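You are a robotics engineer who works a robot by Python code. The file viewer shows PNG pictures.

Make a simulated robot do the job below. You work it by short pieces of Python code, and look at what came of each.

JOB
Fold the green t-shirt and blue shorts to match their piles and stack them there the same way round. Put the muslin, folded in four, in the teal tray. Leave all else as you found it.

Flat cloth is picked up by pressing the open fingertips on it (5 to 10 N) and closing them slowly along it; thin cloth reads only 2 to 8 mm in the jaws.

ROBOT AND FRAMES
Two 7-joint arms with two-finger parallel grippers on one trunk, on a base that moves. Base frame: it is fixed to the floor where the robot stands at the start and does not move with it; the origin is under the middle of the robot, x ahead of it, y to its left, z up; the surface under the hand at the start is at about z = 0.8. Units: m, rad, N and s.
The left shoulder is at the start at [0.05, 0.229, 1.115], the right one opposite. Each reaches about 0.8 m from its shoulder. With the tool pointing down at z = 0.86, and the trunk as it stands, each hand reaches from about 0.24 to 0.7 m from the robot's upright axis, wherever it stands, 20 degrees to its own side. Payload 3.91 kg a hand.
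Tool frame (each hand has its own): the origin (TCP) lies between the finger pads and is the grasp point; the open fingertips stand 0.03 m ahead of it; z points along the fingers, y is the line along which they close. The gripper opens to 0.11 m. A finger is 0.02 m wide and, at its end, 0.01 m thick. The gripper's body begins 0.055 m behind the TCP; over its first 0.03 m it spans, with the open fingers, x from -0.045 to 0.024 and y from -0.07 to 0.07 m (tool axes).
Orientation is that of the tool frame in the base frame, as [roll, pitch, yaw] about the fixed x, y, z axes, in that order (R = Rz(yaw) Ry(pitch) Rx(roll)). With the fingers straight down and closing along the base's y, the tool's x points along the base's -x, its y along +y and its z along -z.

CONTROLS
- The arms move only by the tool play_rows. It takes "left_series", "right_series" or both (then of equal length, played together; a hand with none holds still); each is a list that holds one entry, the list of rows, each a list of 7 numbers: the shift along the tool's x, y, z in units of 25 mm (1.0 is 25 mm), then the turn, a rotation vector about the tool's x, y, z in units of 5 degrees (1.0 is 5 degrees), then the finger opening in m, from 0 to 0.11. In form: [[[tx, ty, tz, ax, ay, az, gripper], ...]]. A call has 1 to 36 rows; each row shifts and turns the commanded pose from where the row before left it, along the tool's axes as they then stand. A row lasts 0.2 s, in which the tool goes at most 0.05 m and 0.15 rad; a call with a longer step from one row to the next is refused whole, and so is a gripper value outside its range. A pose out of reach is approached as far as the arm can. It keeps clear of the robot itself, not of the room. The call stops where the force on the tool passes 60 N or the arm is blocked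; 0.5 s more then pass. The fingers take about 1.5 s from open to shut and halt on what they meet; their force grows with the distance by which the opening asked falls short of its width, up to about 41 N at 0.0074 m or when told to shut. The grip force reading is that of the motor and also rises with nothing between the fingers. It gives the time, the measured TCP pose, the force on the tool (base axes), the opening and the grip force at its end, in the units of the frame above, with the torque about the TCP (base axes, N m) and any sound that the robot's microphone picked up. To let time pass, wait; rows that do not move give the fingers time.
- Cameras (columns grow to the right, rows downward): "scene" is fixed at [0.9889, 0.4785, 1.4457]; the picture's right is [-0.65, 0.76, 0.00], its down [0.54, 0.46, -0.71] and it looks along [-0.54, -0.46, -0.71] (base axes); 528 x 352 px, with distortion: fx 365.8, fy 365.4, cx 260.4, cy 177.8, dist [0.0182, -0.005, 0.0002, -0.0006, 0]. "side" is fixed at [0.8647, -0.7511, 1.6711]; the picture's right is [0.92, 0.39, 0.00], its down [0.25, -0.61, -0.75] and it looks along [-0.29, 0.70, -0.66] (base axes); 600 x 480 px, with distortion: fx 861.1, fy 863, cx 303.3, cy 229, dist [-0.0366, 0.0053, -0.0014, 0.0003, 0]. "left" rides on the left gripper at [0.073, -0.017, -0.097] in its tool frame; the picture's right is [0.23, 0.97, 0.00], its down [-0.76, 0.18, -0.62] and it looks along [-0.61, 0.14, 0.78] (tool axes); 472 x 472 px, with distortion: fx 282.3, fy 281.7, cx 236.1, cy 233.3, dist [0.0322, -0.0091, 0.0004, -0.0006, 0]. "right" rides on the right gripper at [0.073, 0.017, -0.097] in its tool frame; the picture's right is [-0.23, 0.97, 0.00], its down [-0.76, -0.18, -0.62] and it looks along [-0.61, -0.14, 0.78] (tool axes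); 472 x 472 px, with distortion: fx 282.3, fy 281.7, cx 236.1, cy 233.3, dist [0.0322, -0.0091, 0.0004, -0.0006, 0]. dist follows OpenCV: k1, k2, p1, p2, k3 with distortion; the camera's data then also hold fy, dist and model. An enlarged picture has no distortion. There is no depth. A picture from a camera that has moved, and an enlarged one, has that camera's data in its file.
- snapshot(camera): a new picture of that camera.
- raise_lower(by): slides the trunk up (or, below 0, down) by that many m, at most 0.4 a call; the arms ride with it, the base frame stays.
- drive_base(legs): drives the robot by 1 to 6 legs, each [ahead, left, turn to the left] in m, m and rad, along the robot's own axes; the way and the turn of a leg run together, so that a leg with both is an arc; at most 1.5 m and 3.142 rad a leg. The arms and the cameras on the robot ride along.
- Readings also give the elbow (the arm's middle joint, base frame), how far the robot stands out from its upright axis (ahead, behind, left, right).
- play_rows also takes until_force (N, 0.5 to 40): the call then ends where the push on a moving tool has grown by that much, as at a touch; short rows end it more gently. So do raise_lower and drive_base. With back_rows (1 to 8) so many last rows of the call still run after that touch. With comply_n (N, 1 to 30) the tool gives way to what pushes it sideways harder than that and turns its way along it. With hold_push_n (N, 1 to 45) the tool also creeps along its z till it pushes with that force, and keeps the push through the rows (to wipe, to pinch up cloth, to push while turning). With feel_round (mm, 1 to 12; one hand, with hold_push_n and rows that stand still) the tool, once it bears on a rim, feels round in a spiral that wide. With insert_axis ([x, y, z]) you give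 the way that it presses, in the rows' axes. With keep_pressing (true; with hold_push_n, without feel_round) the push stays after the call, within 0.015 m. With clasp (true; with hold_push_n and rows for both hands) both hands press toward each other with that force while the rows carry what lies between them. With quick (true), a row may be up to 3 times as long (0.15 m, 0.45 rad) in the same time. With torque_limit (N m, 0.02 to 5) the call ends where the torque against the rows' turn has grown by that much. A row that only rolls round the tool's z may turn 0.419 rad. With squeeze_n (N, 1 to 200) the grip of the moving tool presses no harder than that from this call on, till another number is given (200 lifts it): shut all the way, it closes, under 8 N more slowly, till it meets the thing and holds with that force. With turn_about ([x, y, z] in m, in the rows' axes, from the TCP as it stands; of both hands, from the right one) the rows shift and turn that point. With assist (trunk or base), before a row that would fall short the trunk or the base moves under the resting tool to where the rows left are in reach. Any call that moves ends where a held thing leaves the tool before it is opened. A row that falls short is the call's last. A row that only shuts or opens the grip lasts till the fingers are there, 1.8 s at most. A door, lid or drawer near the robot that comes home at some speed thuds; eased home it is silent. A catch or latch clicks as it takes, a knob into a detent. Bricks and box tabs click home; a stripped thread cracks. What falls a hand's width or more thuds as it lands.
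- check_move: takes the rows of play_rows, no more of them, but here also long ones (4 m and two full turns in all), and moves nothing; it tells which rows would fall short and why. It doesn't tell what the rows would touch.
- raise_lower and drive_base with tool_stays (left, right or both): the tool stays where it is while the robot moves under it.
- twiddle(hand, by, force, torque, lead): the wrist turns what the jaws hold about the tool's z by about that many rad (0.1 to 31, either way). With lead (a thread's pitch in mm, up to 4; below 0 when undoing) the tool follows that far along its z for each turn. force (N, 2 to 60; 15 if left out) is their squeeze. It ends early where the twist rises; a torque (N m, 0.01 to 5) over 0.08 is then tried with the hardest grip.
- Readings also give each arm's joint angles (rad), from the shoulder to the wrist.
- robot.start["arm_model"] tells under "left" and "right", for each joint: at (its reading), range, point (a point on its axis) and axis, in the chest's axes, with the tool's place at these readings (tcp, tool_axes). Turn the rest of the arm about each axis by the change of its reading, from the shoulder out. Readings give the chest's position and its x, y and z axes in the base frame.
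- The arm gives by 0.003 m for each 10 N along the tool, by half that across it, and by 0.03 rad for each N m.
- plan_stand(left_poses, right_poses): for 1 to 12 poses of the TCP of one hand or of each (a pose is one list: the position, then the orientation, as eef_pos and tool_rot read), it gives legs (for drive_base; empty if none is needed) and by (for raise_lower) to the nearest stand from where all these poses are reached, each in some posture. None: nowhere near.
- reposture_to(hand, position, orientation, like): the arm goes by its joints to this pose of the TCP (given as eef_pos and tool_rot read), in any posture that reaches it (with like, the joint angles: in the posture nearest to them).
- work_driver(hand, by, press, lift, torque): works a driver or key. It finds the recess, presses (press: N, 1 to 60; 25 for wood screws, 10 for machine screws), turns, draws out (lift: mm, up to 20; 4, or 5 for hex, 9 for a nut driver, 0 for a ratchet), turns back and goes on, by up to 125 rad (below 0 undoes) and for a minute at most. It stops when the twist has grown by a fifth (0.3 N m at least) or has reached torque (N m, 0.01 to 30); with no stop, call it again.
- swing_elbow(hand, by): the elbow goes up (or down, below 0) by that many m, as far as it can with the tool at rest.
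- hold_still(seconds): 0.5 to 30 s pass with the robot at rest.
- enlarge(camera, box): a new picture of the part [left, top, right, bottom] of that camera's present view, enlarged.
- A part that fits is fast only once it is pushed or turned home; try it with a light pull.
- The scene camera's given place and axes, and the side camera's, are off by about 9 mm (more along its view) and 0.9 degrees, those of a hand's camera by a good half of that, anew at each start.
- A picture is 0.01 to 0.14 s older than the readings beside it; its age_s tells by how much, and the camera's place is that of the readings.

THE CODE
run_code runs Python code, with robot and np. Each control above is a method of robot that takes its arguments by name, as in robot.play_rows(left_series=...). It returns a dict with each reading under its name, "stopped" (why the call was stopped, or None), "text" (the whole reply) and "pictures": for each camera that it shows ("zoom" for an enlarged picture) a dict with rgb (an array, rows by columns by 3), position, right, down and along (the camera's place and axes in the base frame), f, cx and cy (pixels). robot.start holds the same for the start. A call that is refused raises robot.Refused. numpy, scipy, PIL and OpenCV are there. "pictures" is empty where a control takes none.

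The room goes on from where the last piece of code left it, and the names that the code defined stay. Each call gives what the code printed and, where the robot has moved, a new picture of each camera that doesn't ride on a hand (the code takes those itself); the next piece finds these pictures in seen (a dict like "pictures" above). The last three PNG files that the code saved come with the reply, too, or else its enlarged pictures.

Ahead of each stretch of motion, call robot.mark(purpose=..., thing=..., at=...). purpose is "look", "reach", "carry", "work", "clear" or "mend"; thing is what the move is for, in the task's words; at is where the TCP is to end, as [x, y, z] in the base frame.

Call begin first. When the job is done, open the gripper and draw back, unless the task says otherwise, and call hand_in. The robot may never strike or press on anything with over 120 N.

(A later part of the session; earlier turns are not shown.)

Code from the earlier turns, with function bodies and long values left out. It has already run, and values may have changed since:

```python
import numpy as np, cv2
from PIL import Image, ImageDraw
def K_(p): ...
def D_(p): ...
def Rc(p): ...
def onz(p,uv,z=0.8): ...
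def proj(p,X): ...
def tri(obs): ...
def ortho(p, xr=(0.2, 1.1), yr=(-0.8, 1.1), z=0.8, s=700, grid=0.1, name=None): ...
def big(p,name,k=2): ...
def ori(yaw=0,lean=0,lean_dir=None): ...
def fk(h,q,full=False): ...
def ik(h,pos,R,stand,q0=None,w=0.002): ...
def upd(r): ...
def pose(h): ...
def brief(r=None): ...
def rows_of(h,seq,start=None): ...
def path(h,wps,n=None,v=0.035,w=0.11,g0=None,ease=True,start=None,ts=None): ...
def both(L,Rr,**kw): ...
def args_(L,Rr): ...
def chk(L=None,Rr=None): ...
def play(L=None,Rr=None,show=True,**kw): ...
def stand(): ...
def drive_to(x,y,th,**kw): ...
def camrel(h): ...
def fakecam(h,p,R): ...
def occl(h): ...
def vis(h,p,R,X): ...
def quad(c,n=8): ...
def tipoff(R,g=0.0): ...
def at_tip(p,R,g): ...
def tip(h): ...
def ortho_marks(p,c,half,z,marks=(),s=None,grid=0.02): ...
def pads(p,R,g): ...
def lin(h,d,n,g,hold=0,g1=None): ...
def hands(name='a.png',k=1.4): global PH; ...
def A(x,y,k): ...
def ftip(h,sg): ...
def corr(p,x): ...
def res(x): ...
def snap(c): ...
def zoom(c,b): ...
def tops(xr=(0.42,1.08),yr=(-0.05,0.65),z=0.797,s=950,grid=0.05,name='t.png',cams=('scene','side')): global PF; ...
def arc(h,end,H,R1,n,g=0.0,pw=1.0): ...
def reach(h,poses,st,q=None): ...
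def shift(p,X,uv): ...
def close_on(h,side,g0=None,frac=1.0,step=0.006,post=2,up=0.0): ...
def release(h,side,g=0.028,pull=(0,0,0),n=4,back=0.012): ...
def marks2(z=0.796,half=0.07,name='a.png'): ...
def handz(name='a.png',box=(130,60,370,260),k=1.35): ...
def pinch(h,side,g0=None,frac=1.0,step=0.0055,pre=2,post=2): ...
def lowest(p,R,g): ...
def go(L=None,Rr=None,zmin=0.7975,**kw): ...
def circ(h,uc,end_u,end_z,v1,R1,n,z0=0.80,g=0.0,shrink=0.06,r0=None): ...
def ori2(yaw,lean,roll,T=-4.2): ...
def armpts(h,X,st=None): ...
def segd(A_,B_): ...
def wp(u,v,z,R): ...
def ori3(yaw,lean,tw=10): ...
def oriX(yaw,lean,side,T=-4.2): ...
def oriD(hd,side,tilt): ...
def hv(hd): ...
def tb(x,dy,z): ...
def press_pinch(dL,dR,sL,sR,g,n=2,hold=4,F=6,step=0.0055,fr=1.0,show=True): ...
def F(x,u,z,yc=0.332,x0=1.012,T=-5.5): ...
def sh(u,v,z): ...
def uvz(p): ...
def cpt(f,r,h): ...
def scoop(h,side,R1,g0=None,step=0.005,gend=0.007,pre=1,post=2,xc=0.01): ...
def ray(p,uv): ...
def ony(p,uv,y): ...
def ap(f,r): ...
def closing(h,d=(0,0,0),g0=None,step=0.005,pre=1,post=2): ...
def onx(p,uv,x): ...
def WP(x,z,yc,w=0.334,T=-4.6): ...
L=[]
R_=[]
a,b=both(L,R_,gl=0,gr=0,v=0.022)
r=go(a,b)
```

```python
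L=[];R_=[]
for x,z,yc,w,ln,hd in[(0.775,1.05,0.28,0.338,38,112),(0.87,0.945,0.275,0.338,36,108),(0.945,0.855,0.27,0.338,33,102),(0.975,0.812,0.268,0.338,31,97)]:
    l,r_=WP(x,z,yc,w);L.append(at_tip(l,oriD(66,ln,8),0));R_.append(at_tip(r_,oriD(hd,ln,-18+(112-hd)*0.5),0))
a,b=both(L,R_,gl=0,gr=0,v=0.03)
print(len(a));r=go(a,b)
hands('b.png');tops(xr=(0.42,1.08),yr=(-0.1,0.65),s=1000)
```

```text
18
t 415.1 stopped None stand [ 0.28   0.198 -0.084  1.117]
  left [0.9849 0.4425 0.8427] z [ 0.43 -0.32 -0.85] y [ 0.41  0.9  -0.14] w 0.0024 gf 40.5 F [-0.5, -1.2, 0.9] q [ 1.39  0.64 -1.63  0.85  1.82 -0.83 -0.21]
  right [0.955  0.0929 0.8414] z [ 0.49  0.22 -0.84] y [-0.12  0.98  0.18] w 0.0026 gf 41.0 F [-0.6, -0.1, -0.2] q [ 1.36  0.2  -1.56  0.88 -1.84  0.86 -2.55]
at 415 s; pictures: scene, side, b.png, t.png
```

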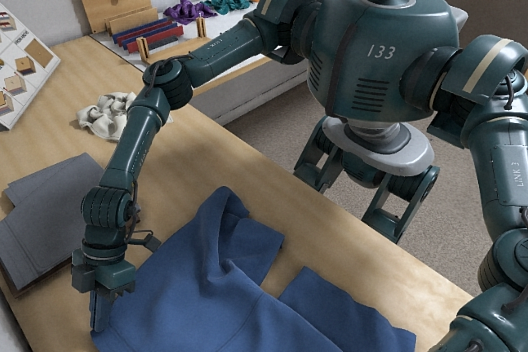

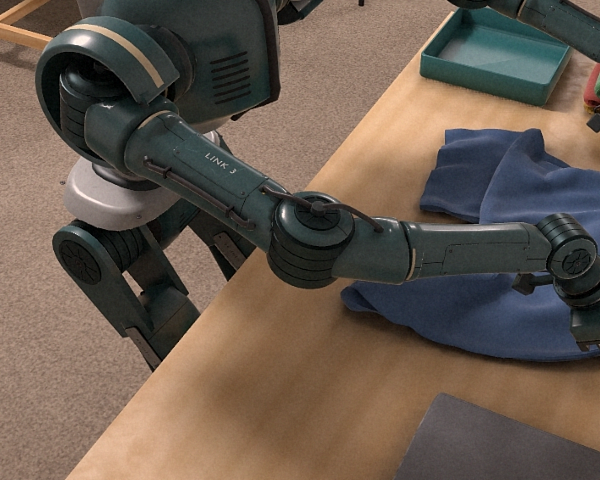

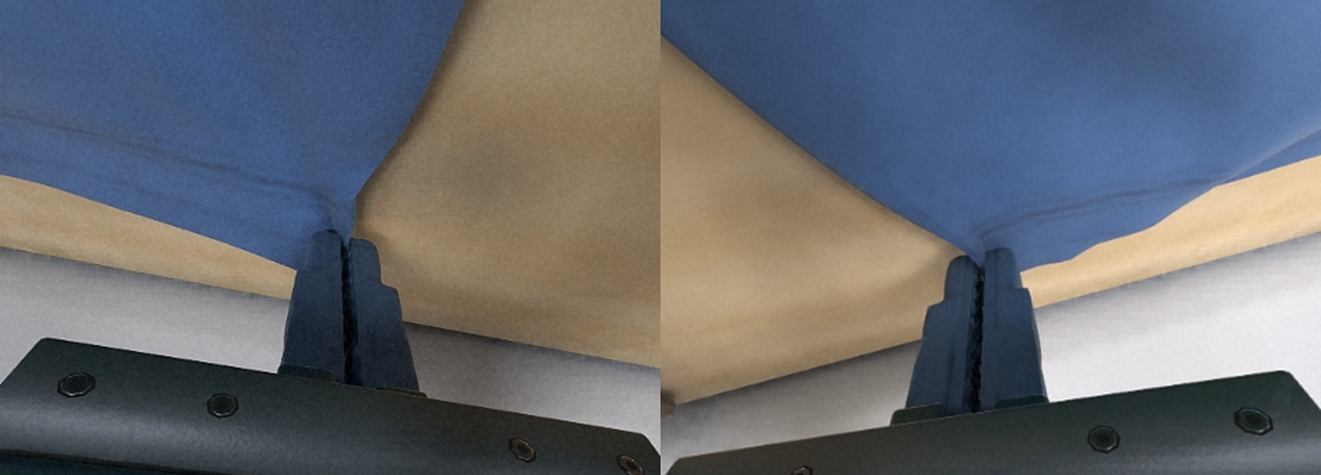

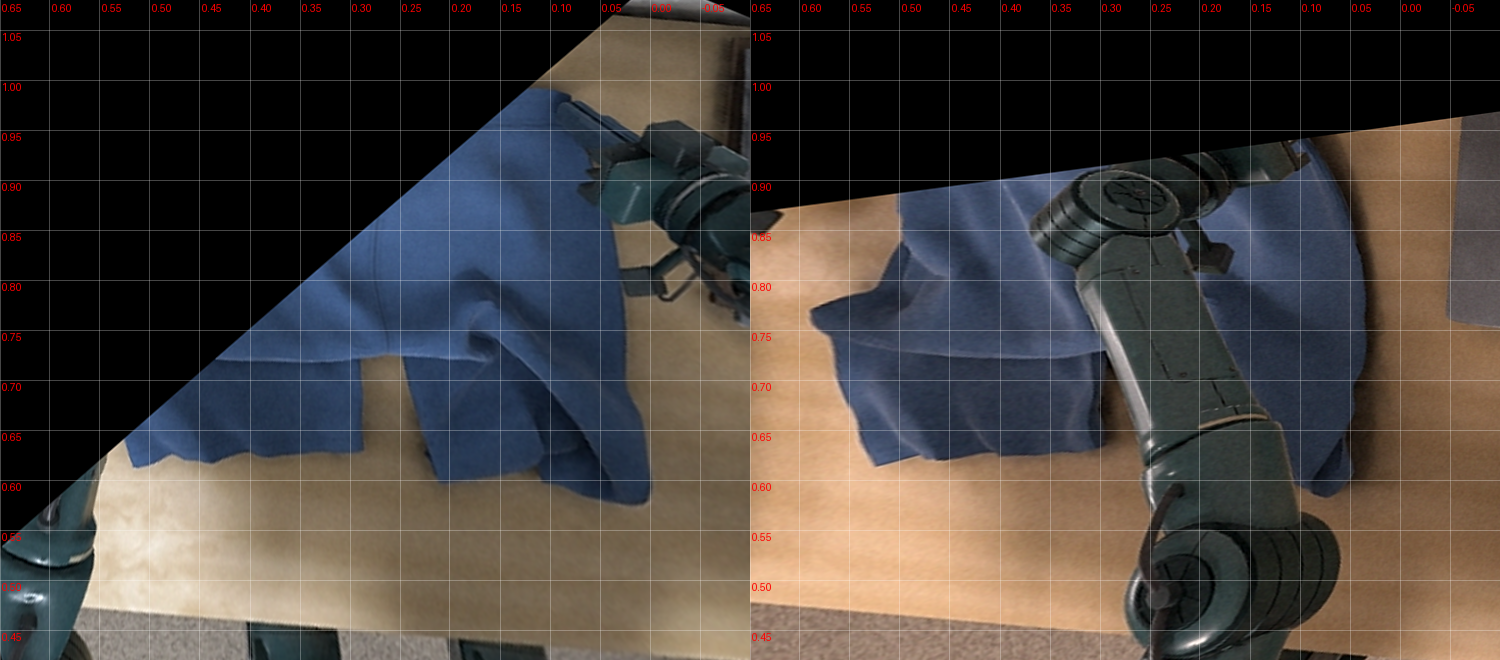

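```python
robot.mark(purpose='work',thing='blue shorts',at=[0.87,0.13,0.85])
L=[];R_=[]
for x,z,yc,w,ln in[(0.945,0.84,0.27,0.336,27),(0.90,0.835,0.273,0.336,20),(0.882,0.809,0.275,0.336,16)]:
    l,r_=WP(x,z,yc,w);L.append(at_tip(l,oriD(66,ln,6),0));R_.append(at_tip(r_,oriD(95,ln,-8),0))
a,b=both(L,R_,gl=0,gr=0,v=0.022)
r=go(a,b)
T_=np.radians(-4.6);O=np.array([0.882,0.275,0]);U=np.array([-np.sin(T_),np.cos(T_),0]);V=np.array([np.cos(T_),np.sin(T_),0])
print(uvz(tip('left')),uvz(tip('right')))
a=circ('left',0.0,0.01,0.958,-0.012,oriD(85,18,0),9,shrink=0.03)
r=go(a,None)
hands('b.png');tops(xr=(0.42,1.08),yr=(-0.1,0.65),s=1000)
```

```text
t 417.3 stopped None stand [ 0.28   0.198 -0.084  1.122]
  left [0.8982 0.4449 0.8425] z [ 0.21 -0.2  -0.96] y [ 0.4   0.91 -0.1 ] w 0.0024 gf 40.8 F [0.7, -1.8, 2.8] q [ 1.48  0.79 -1.75  1.23  1.68 -1.03  0.08]
  right [0.8704 0.1039 0.8398] z [ 0.26  0.15 -0.95] y [-0.08  0.99  0.13] w 0.0026 gf 41.4 F [0.5, 1.0, 0.7] q [ 1.4   0.28 -1.61  1.17 -1.79  1.13 -2.37]
[1.68037608e-01 1.98952177e-04 8.11071215e-01] [-1.67533646e-01  1.13748574e-04  8.08491086e-01]
t 419.9 stopped None stand [ 0.28   0.198 -0.084  1.118]
  left [0.872  0.2865 0.9882] z [ 0.3  -0.03 -0.95] y [ 0.09  1.   -0.  ] w 0.0024 gf 40.7 F [0.0, -0.7, 0.4] q [ 1.82  0.5  -1.79  1.43  1.56 -1.32  0.93]
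  right [0.871  0.1036 0.8405] z [ 0.26  0.15 -0.95] y [-0.08  0.99  0.13] w 0.0026 gf 41.1 F [0.1, 0.5, 0.6] q [ 1.4   0.29 -1.61  1.17 -1.78  1.13 -2.37]
at 420 s; pictures: scene, side, b.png, t.png
```

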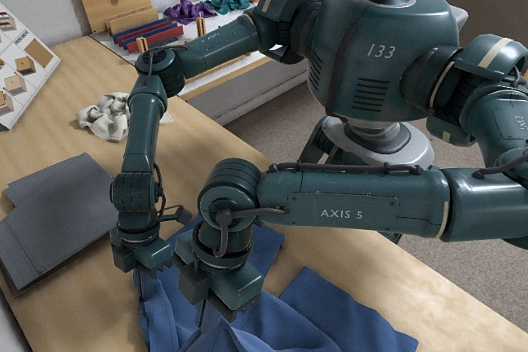

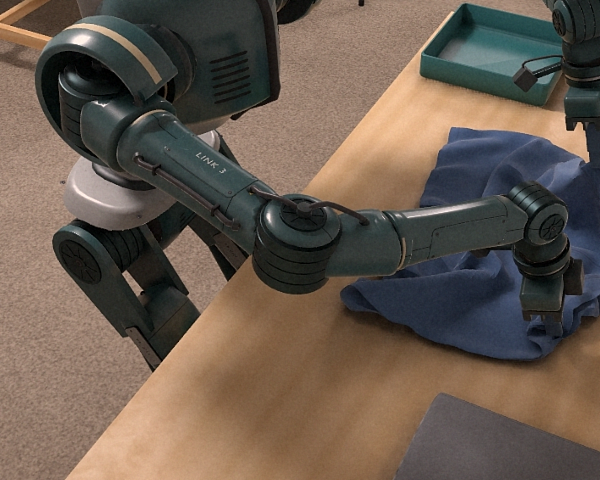

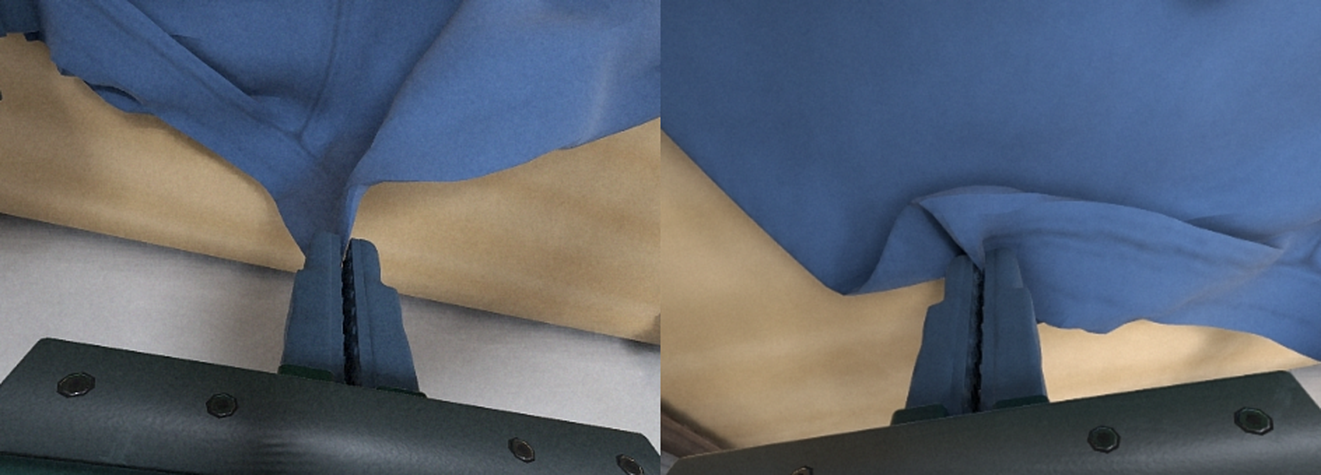

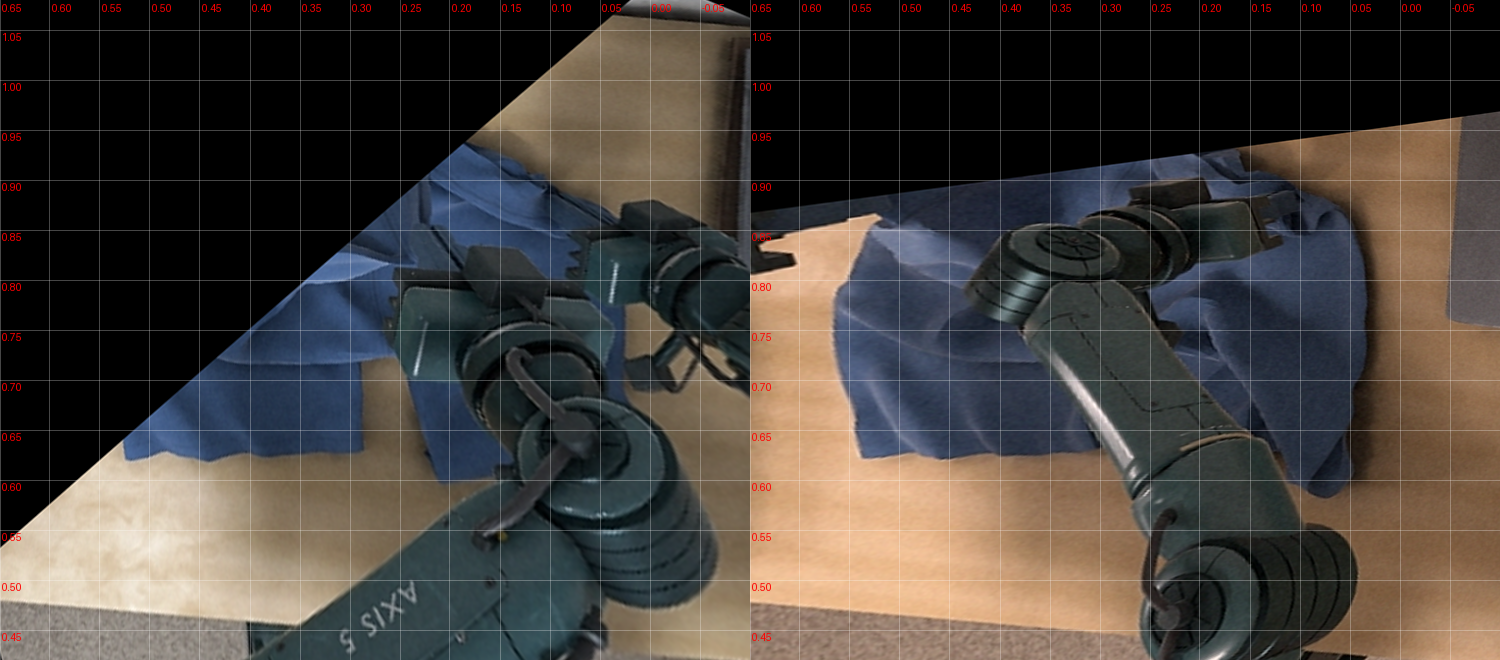

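```python
robot.mark(purpose='work',thing='blue shorts',at=[0.925,0.10,0.84])
tl,tr=tip('left'),tip('right')
L=[at_tip(tl+[0.058,-0.005,0],oriD(85,28,0),0)]
R_=[at_tip(tr+[0.03,-0.004,0.012],oriD(95,22,-8),0),at_tip((0.932,0.101,0.806),oriD(95,27,-8),0)]
a,b=both(L,R_,gl=0,gr=0,n=6)
r=go(a,b)
hands('b.png')
```

```text
t 421.7 stopped None stand [ 0.28   0.198 -0.084  1.119]
  left [0.9244 0.2818 0.9875] z [ 0.47 -0.04 -0.88] y [0.08 1.   0.  ] w 0.0024 gf 41.1 F [-0.5, -0.8, 0.3] q [ 1.79  0.45 -1.81  1.33  1.4  -1.17  0.94]
  right [0.9278 0.0963 0.8363] z [ 0.45  0.16 -0.88] y [-0.09  0.99  0.14] w 0.0026 gf 41.2 F [-0.4, 0.1, 0.4] q [ 1.37  0.23 -1.61  1.01 -1.89  0.94 -2.41]
at 422 s; pictures: scene, side, b.png
```

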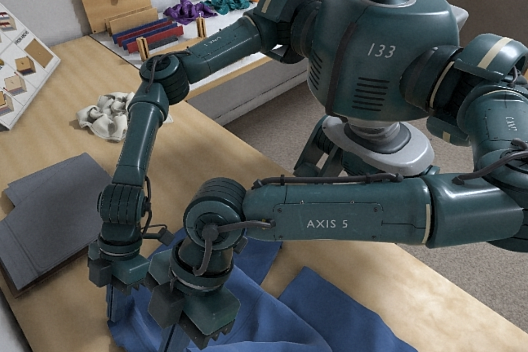

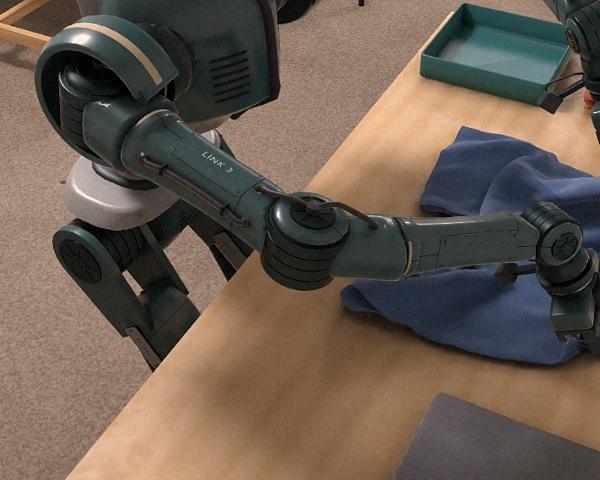

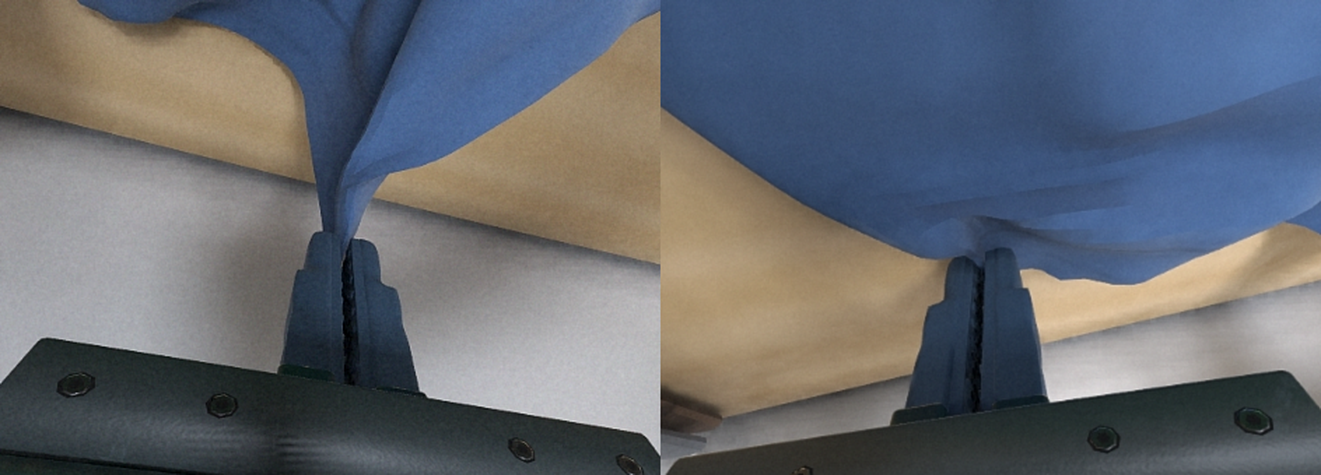

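```python
robot.mark(purpose='clear',thing='blue shorts',at=[0.91,-0.03,0.93])
p,R=pose('right');b=[]
for i,gi in enumerate((0.012,0.022,0.032,0.032)):
    b.append((p+R.apply([0,-(gi-0.004)/2*0.8,0])+[0,0,0.001*i],R,gi))
q=b[-1][0]
RC=oriD(-45,-31,6)
b+=path('right',[(q+[-0.005,-0.008,0.03],R,0.034),at_tip((0.915,0.02,0.885),oriD(25,-2,-22),0.04),at_tip((0.925,-0.03,0.90),RC,0.044)],start=(q,R),g0=0.032,n=26)
r=go(None,b)
hands('b.png');ims=[np.array(ortho(snap(h),(0.80,1.04),(-0.02,0.36),0.80,2000,0.02)) for h in('right','scene')]
Image.fromarray(np.hstack(ims)).save('a.png')
```

```text
t 428.2 stopped None stand [ 0.28   0.198 -0.084  1.119]
  left [0.9241 0.2819 0.9879] z [ 0.47 -0.04 -0.88] y [0.08 1.   0.  ] w 0.0024 gf 41.1 F [-0.5, -0.8, 0.6] q [ 1.79  0.45 -1.81  1.33  1.4  -1.17  0.94]
  right [ 0.9228 -0.0372  0.9312] z [ 0.3   0.43 -0.85] y [ 0.7  -0.7  -0.11] w 0.0444 gf 0.0 F [-0.8, 0.3, 0.0] q [ 1.39  0.51 -1.27  0.94 -1.48  1.22 -0.49]
at 428 s; pictures: scene, side, b.png, a.png
```

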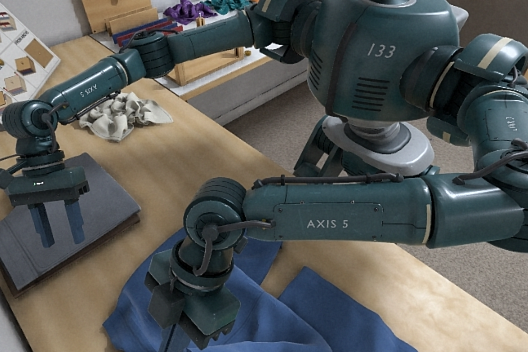

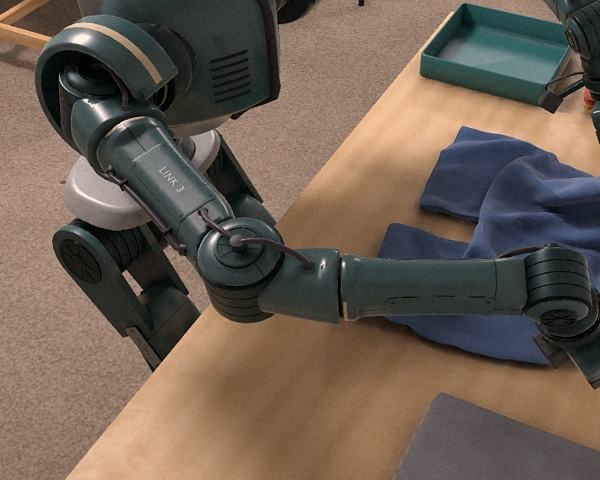

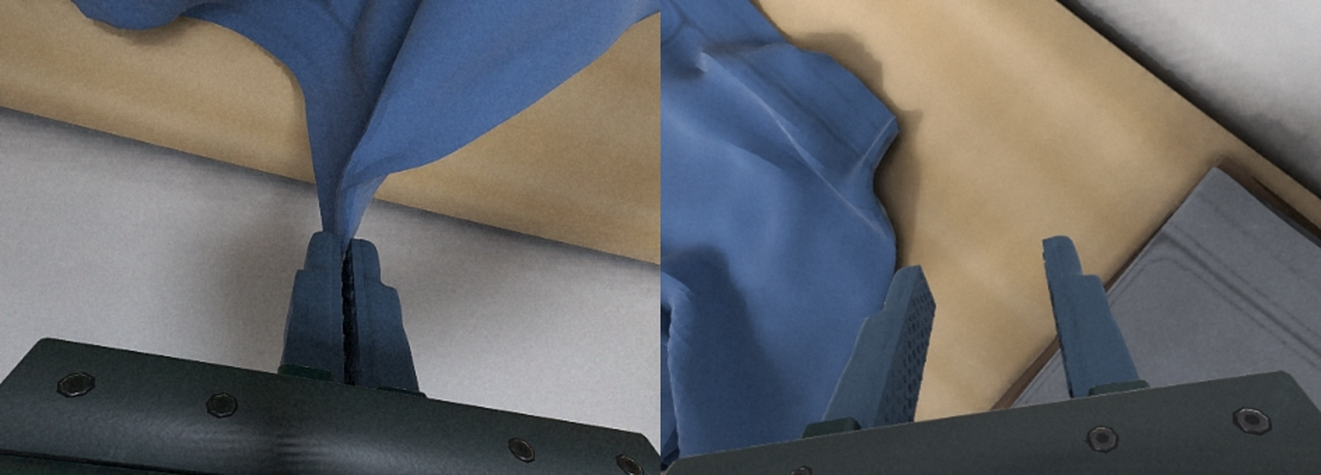

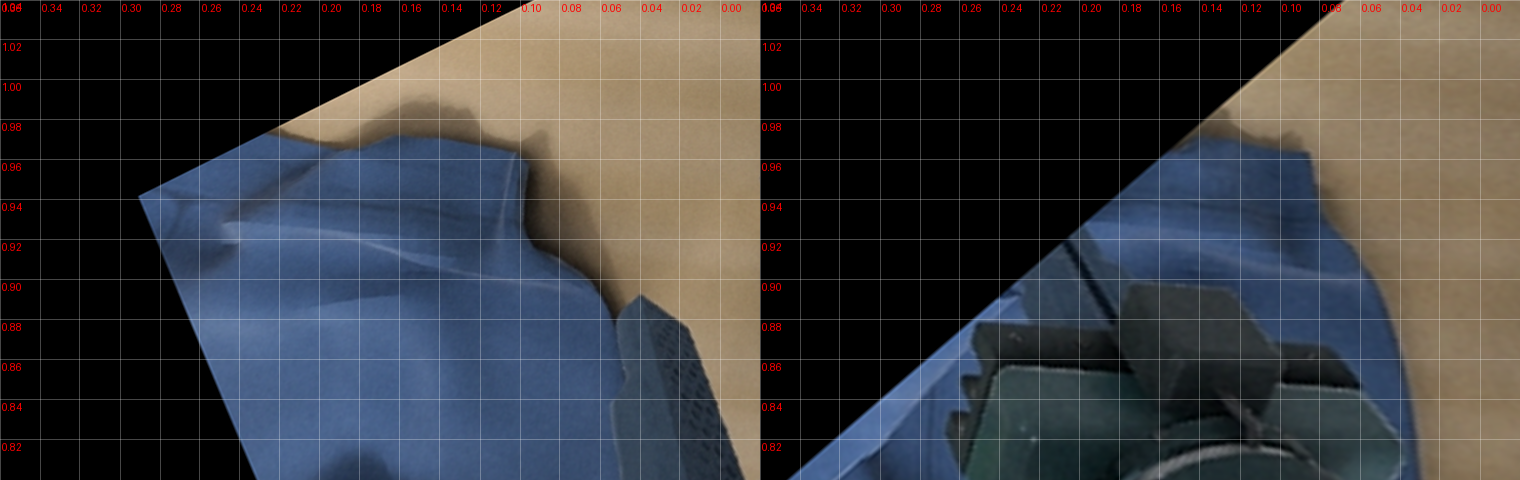

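```python
robot.mark(purpose='work',thing='blue shorts',at=[0.93,0.107,0.855])
O=np.array([0.95,0.272,0])
print(uvz(tip('left')))
a=circ('left',0.0,-0.166,0.822,0.0,oriD(100,30,0),11,shrink=0.03)
print(a[-1][0]+tipoff(a[-1][1]))
r=go(a,None)
hands('b.png');ims=[np.array(ortho(snap(h),(0.80,1.04),(-0.02,0.36),0.803,2000,0.02)) for h in('right','left')]
Image.fromarray(np.hstack(ims)).save('a.png')
```

```text
[ 0.00779609 -0.02119042  0.95674519]
[0.93668698 0.10653471 0.822     ]
t 430.8 stopped None stand [ 0.28   0.198 -0.084  1.119]
  left [0.9287 0.1058 0.8537] z [ 0.49  0.08 -0.87] y [-0.17  0.99  0.  ] w 0.0024 gf 41.1 F [-0.4, -0.3, 1.2] q [ 1.46 -0.25 -1.86  0.56  1.24 -1.12  1.22]
  right [ 0.9226 -0.0374  0.9313] z [ 0.3   0.43 -0.85] y [ 0.7  -0.7  -0.11] w 0.0444 gf 0.1 F [-0.3, 0.1, -0.2] q [ 1.39  0.51 -1.27  0.94 -1.48  1.22 -0.49]
at 431 s; pictures: scene, side, b.png, a.png
```

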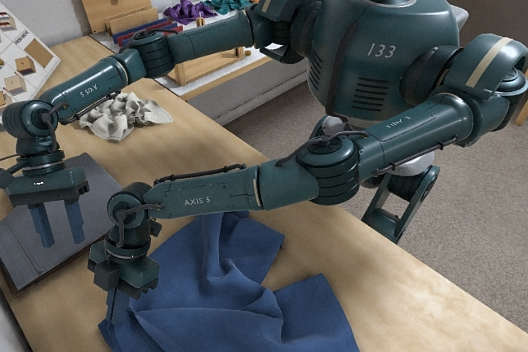

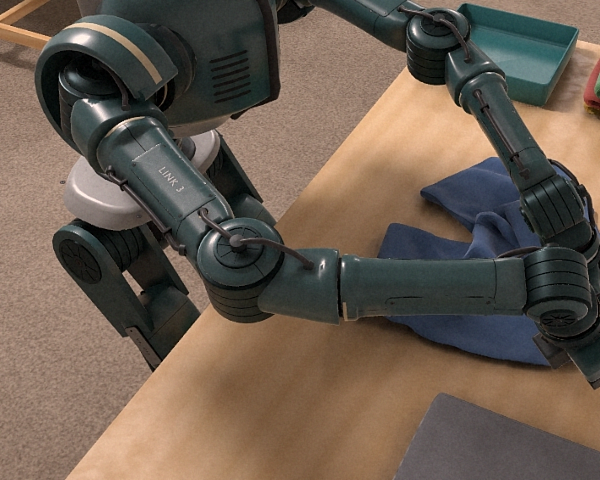

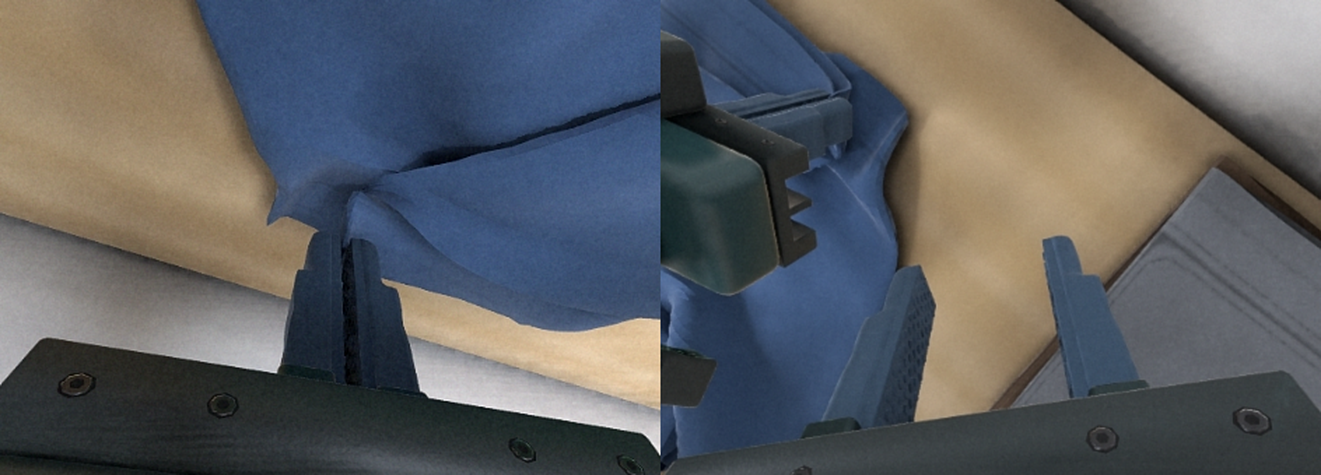

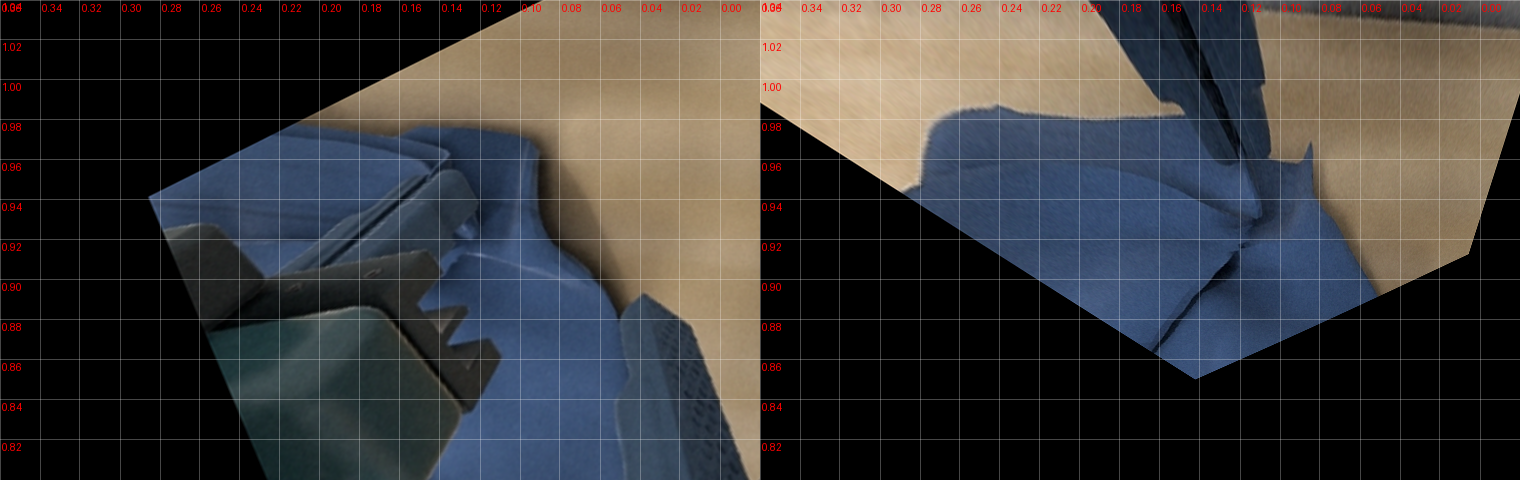

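```python
robot.mark(purpose='clear',thing='blue shorts',at=[0.94,0.27,0.89])
a=release('left',1,g=0.026,pull=(0.009,-0.008,-0.008),n=4,back=0.012)
p,R,g=a[-1]
RD=oriD(42,31,7)
a+=path('left',[(p+[-0.006,0,0.03],R,0.03),at_tip((0.935,0.18,0.88),oriD(72,30,3),0.04),at_tip((0.945,0.27,0.86),RD,0.046)],start=(p,R),g0=g,n=12)
r=go(a,None)
hands('b.png');ims=[np.array(ortho(snap(h),(0.80,1.04),(-0.02,0.36),0.805,2000,0.02)) for h in('right','left')]
Image.fromarray(np.hstack(ims)).save('a.png')
```

```text
t 435.4 stopped None stand [ 0.28   0.198 -0.084  1.118]
  left [0.9422 0.2795 0.8898] z [ 0.27 -0.46 -0.85] y [ 0.74  0.66 -0.12] w 0.0466 gf 0.0 F [-0.6, -1.0, 0.9] q [ 1.32  0.48 -1.31  1.04  1.56 -1.08 -0.26]
  right [ 0.9226 -0.0377  0.9311] z [ 0.3   0.43 -0.85] y [ 0.7  -0.7  -0.11] w 0.0444 gf 0.1 F [0.0, 0.8, -0.3] q [ 1.39  0.51 -1.27  0.94 -1.48  1.22 -0.49]
at 435 s; pictures: scene, side, b.png, a.png
```

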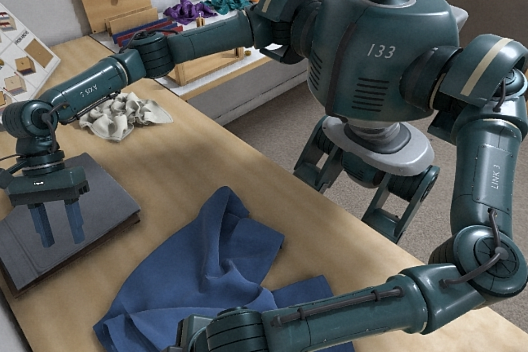

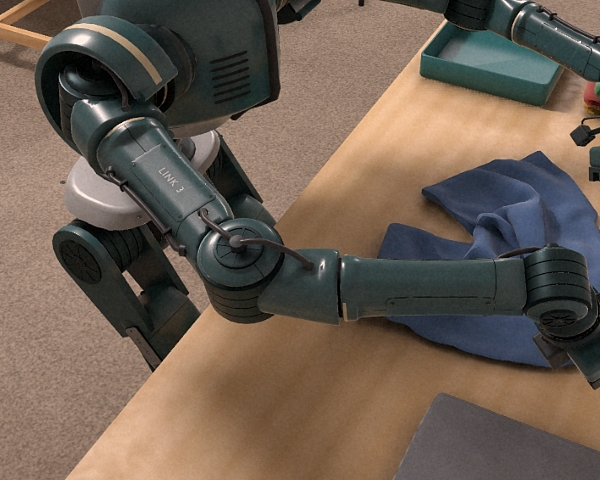

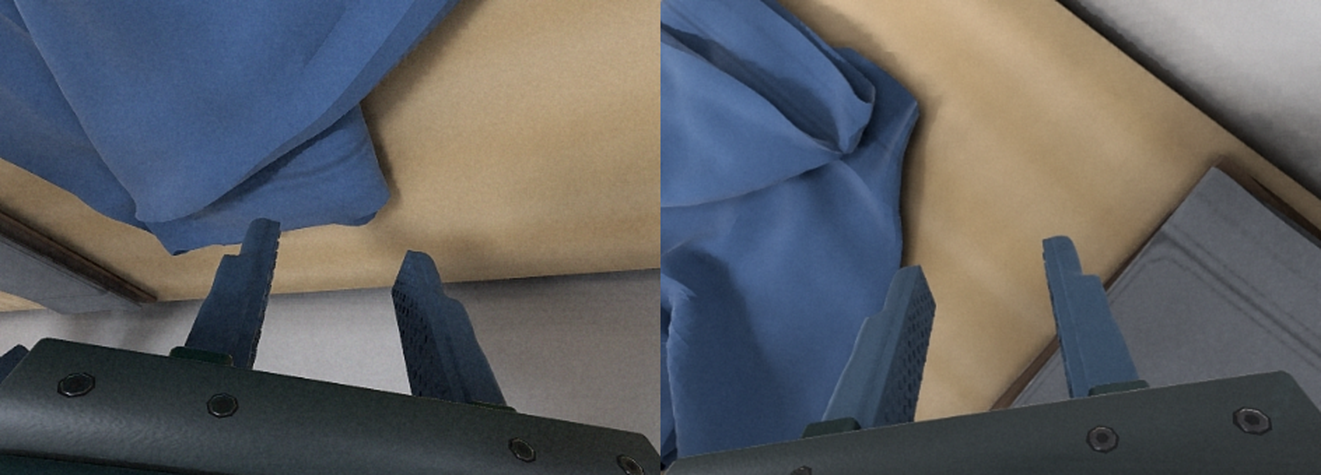

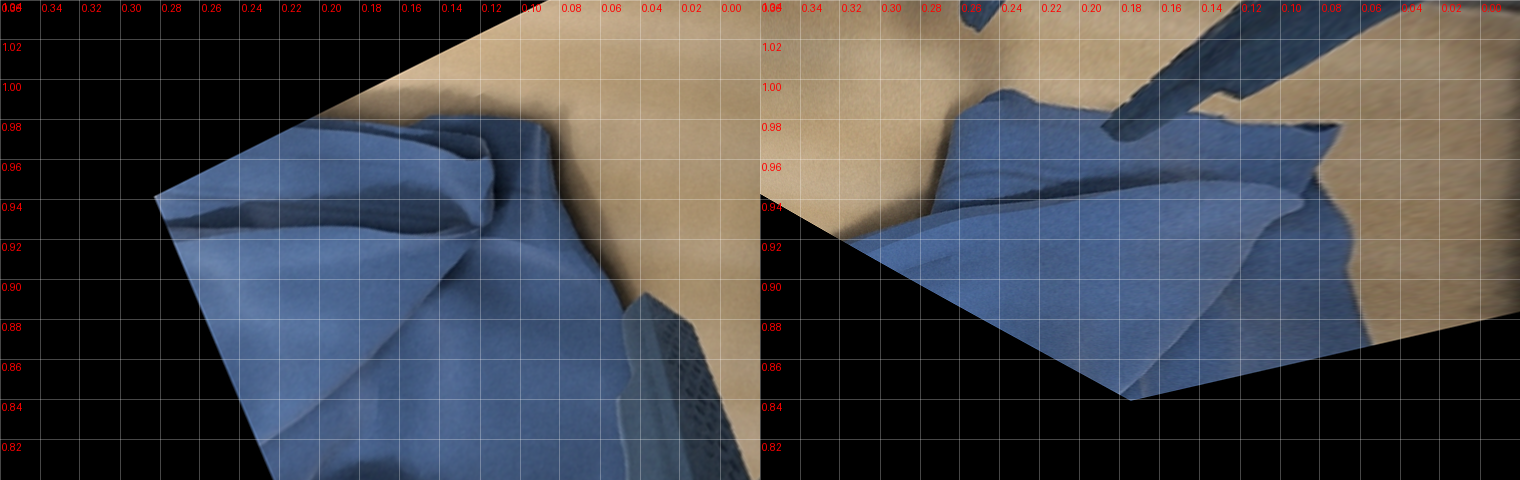

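```python
robot.mark(purpose='reach',thing='blue shorts',at=[0.955,0.09,0.835])
RC=oriD(-55,-35,8);RD=oriD(42,33,8)
L=[at_tip((0.970,0.264,0.842),RD,0.044)]
R_=[at_tip((0.945,0.05,0.875),RC,0.05),at_tip((0.958,0.098,0.845),RC,0.05)]
a,b=both(L,R_,gl=0.046,gr=0.044,n=8)
r=go(a,b)
marks2(z=0.806,half=0.06);hands('b.png')
```

```text
t 437.4 stopped None stand [ 0.28   0.198 -0.084  1.118]
  left [0.9682 0.2729 0.8727] z [ 0.28 -0.47 -0.84] y [ 0.74  0.66 -0.13] w 0.0434 gf 0.1 F [-0.6, -0.9, 0.7] q [ 1.31  0.36 -1.28  0.82  1.59 -1.05 -0.39]
  right [0.9524 0.0893 0.874 ] z [ 0.4   0.42 -0.81] y [ 0.57 -0.81 -0.14] w 0.0504 gf 0.1 F [-0.2, 0.3, 0.1] q [ 1.32  0.24 -1.34  0.84 -1.64  0.94 -0.15]
at 437 s; pictures: scene, side, a.png, b.png
```

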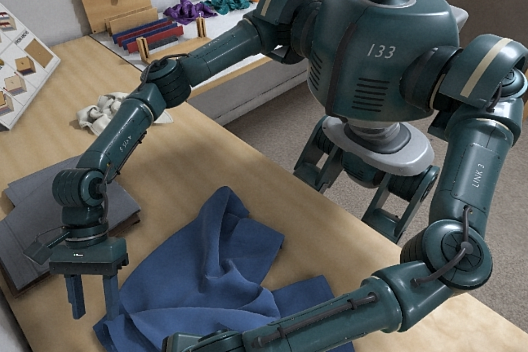

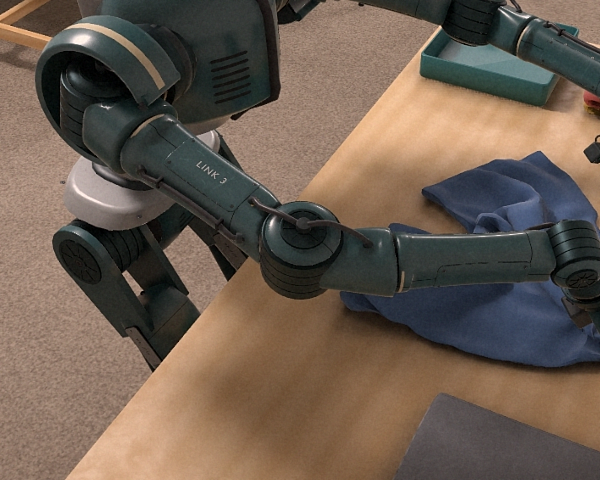

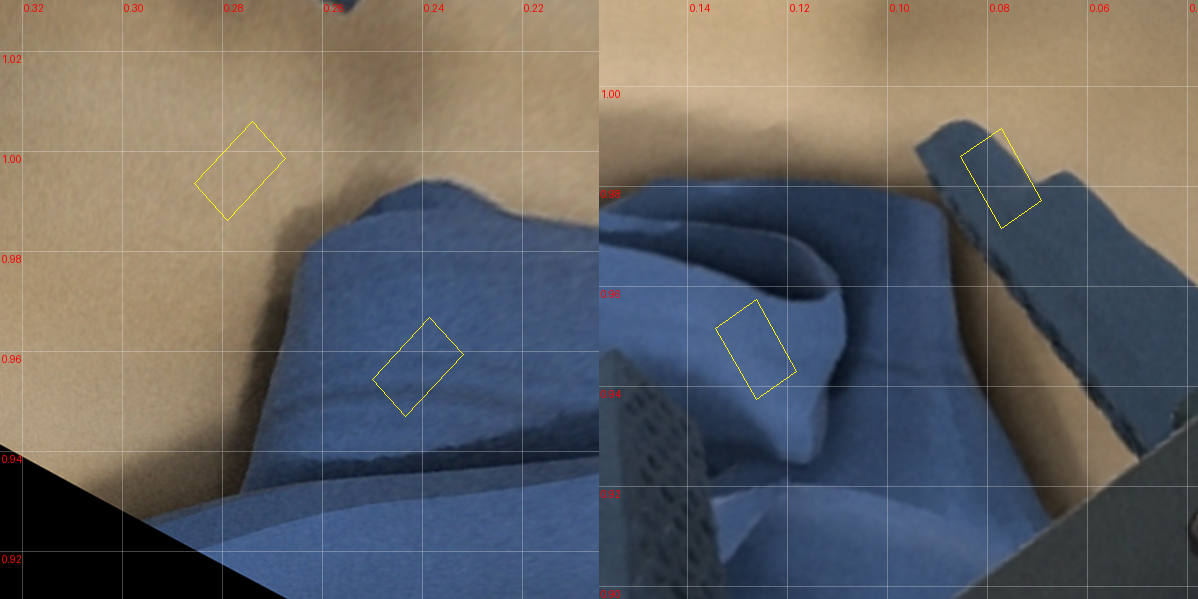

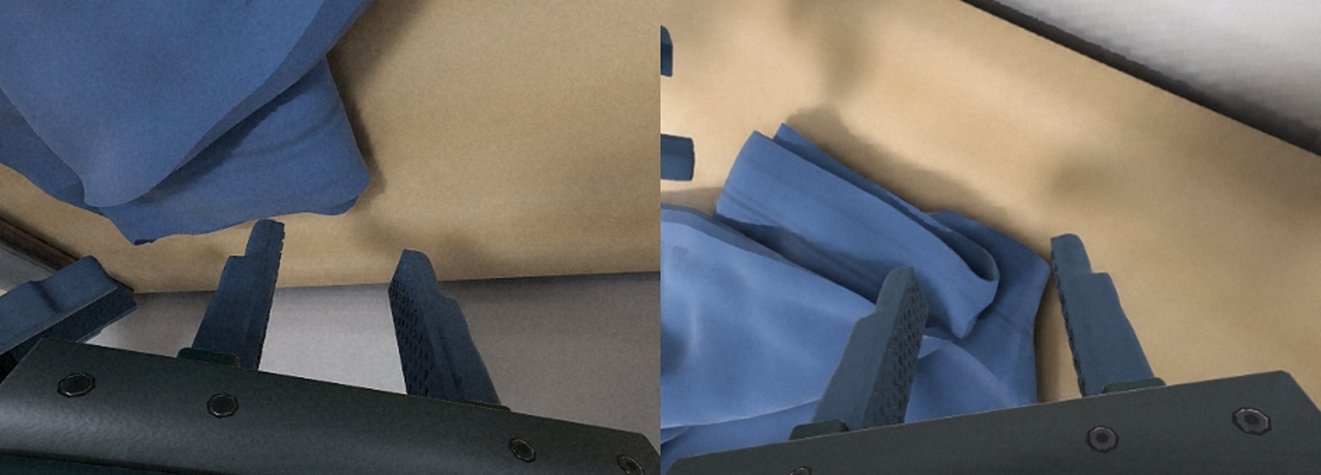

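```python
RC=oriD(-65,-34,7);RD=oriD(42,33,8)
tl=tip('left')
L=[at_tip((tl[0]-0.006,tl[1]-0.002,0.826),RD,0.044),at_tip((tl[0]-0.006,tl[1]-0.002,0.807),RD,0.044)]
R_=[at_tip((0.950,0.101,0.828),RC,0.056),at_tip((0.950,0.101,0.807),RC,0.056)]
a,b=both(L,R_,gl=0.044,gr=0.05,n=4)
r=go(a,b)
if r:
    r=go(lin('left',(0,0,-0.006),2,0.044,4),lin('right',(0,0,-0.007),2,0.056,4),hold_push_n=6,zmin=0.789)
    print(tip('left'),tip('right'));handz('b.png',box=(100,40,400,280));marks2(z=0.80,half=0.06)
```

```text
t 438.5 stopped None stand [ 0.28   0.198 -0.084  1.119]
  left [0.9627 0.2712 0.8377] z [ 0.28 -0.49 -0.83] y [ 0.73  0.66 -0.14] w 0.0434 gf 0.1 F [-0.4, -1.2, 0.9] q [ 1.25  0.36 -1.31  0.8   1.62 -0.98 -0.42]
  right [0.944  0.0948 0.8378] z [ 0.46  0.33 -0.82] y [ 0.43 -0.9  -0.12] w 0.0564 gf 0.1 F [-0.2, -0.2, -0.1] q [ 1.28  0.26 -1.44  0.93 -1.81  0.85  0.18]
t 439.9 stopped None stand [ 0.279  0.198 -0.084  1.118]
  left [0.9632 0.2686 0.8283] z [ 0.28 -0.48 -0.83] y [ 0.73  0.66 -0.14] w 0.0434 gf 0.1 F [-2.8, 0.8, 4.7] q [ 1.24  0.34 -1.3   0.76  1.61 -0.97 -0.44]
  right [0.9458 0.0964 0.8274] z [ 0.47  0.33 -0.82] y [ 0.42 -0.9  -0.12] w 0.0564 gf 0.0 F [-2.7, -1.2, 3.4] q [ 1.27  0.23 -1.44  0.89 -1.81  0.83  0.16]
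[0.96534217 0.25983094 0.79799299] [0.95198376 0.10328289 0.79716117]
at 440 s; pictures: scene, side, b.png, a.png
```

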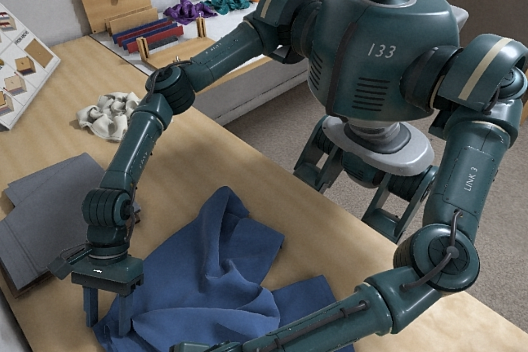

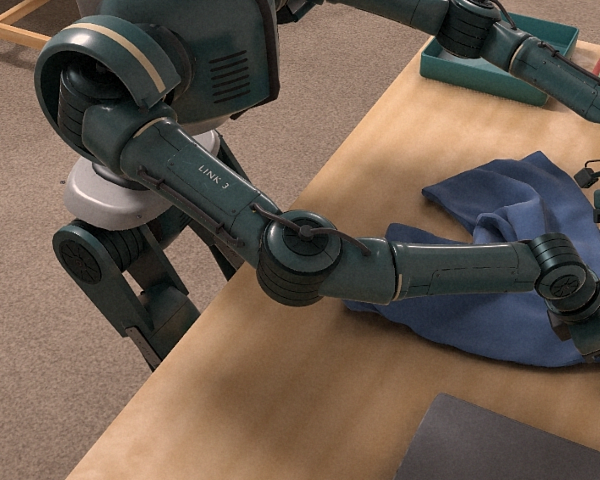

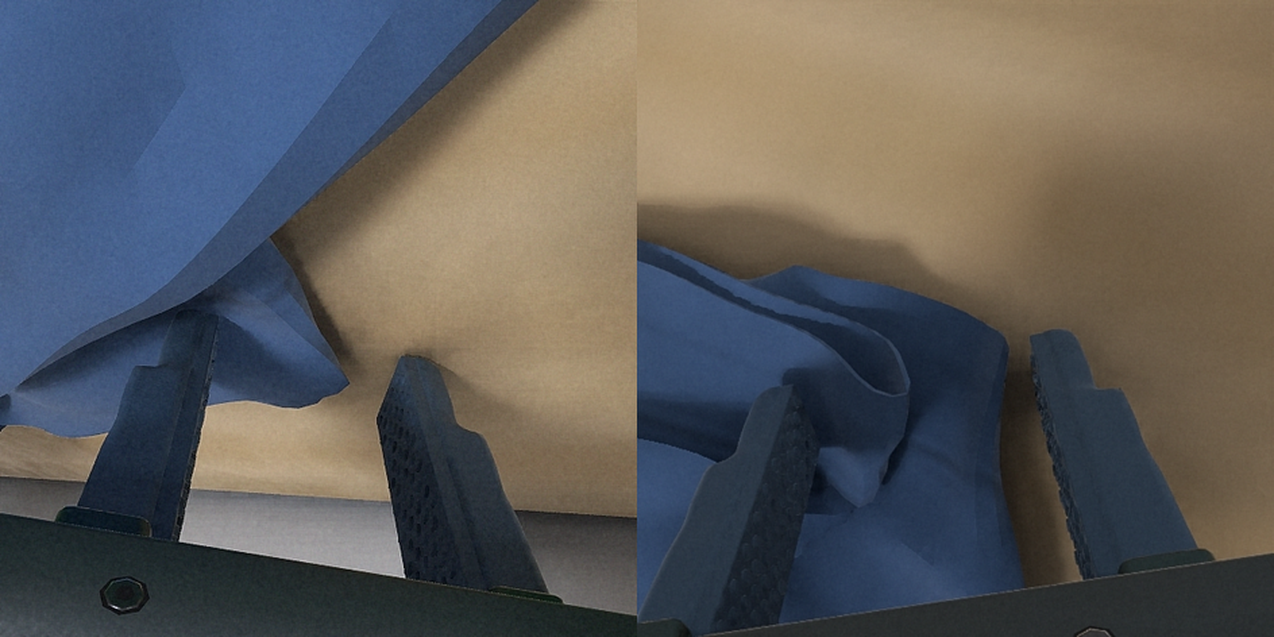

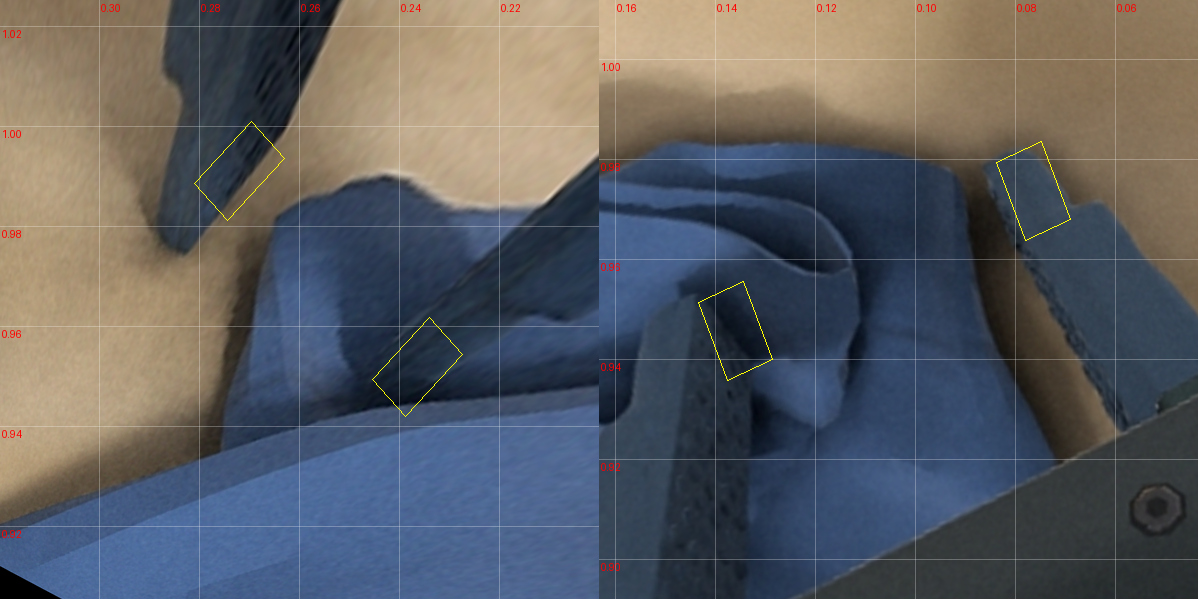

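```python
r=play(pinch('left',-1,0.044,step=0.0045,pre=1)[:1]*2+pinch('left',-1,0.044,step=0.0055,pre=1),pinch('right',-1,0.056,step=0.0056,pre=1),hold_push_n=6) if len(pinch('left',-1,0.044,step=0.0055,pre=1))+2==len(pinch('right',-1,0.056,step=0.0056,pre=1)) else print('len',len(pinch('left',-1,0.044,step=0.0055,pre=1)),len(pinch('right',-1,0.056,step=0.0056,pre=1)))
print(tip('left'),tip('right'));handz('b.png',box=(100,40,400,280))
```

```text
t 442.5 stopped None stand [ 0.279  0.198 -0.084  1.118]
  left [0.9501 0.2541 0.8292] z [ 0.29 -0.49 -0.82] y [ 0.73  0.67 -0.14] w 0.0058 gf 5.8 F [0.5, 0.5, 7.6] q [ 1.23  0.37 -1.32  0.88  1.57 -0.94 -0.34]
  right [0.9364 0.1198 0.8284] z [ 0.47  0.33 -0.82] y [ 0.42 -0.9  -0.12] w 0.0074 gf 7.7 F [0.5, -1.6, 6.3] q [ 1.27  0.22 -1.46  0.95 -1.87  0.82  0.26]
[0.95257064 0.24492589 0.79903824] [0.9427722  0.12692621 0.7982568 ]
at 443 s; pictures: scene, side, b.png
```

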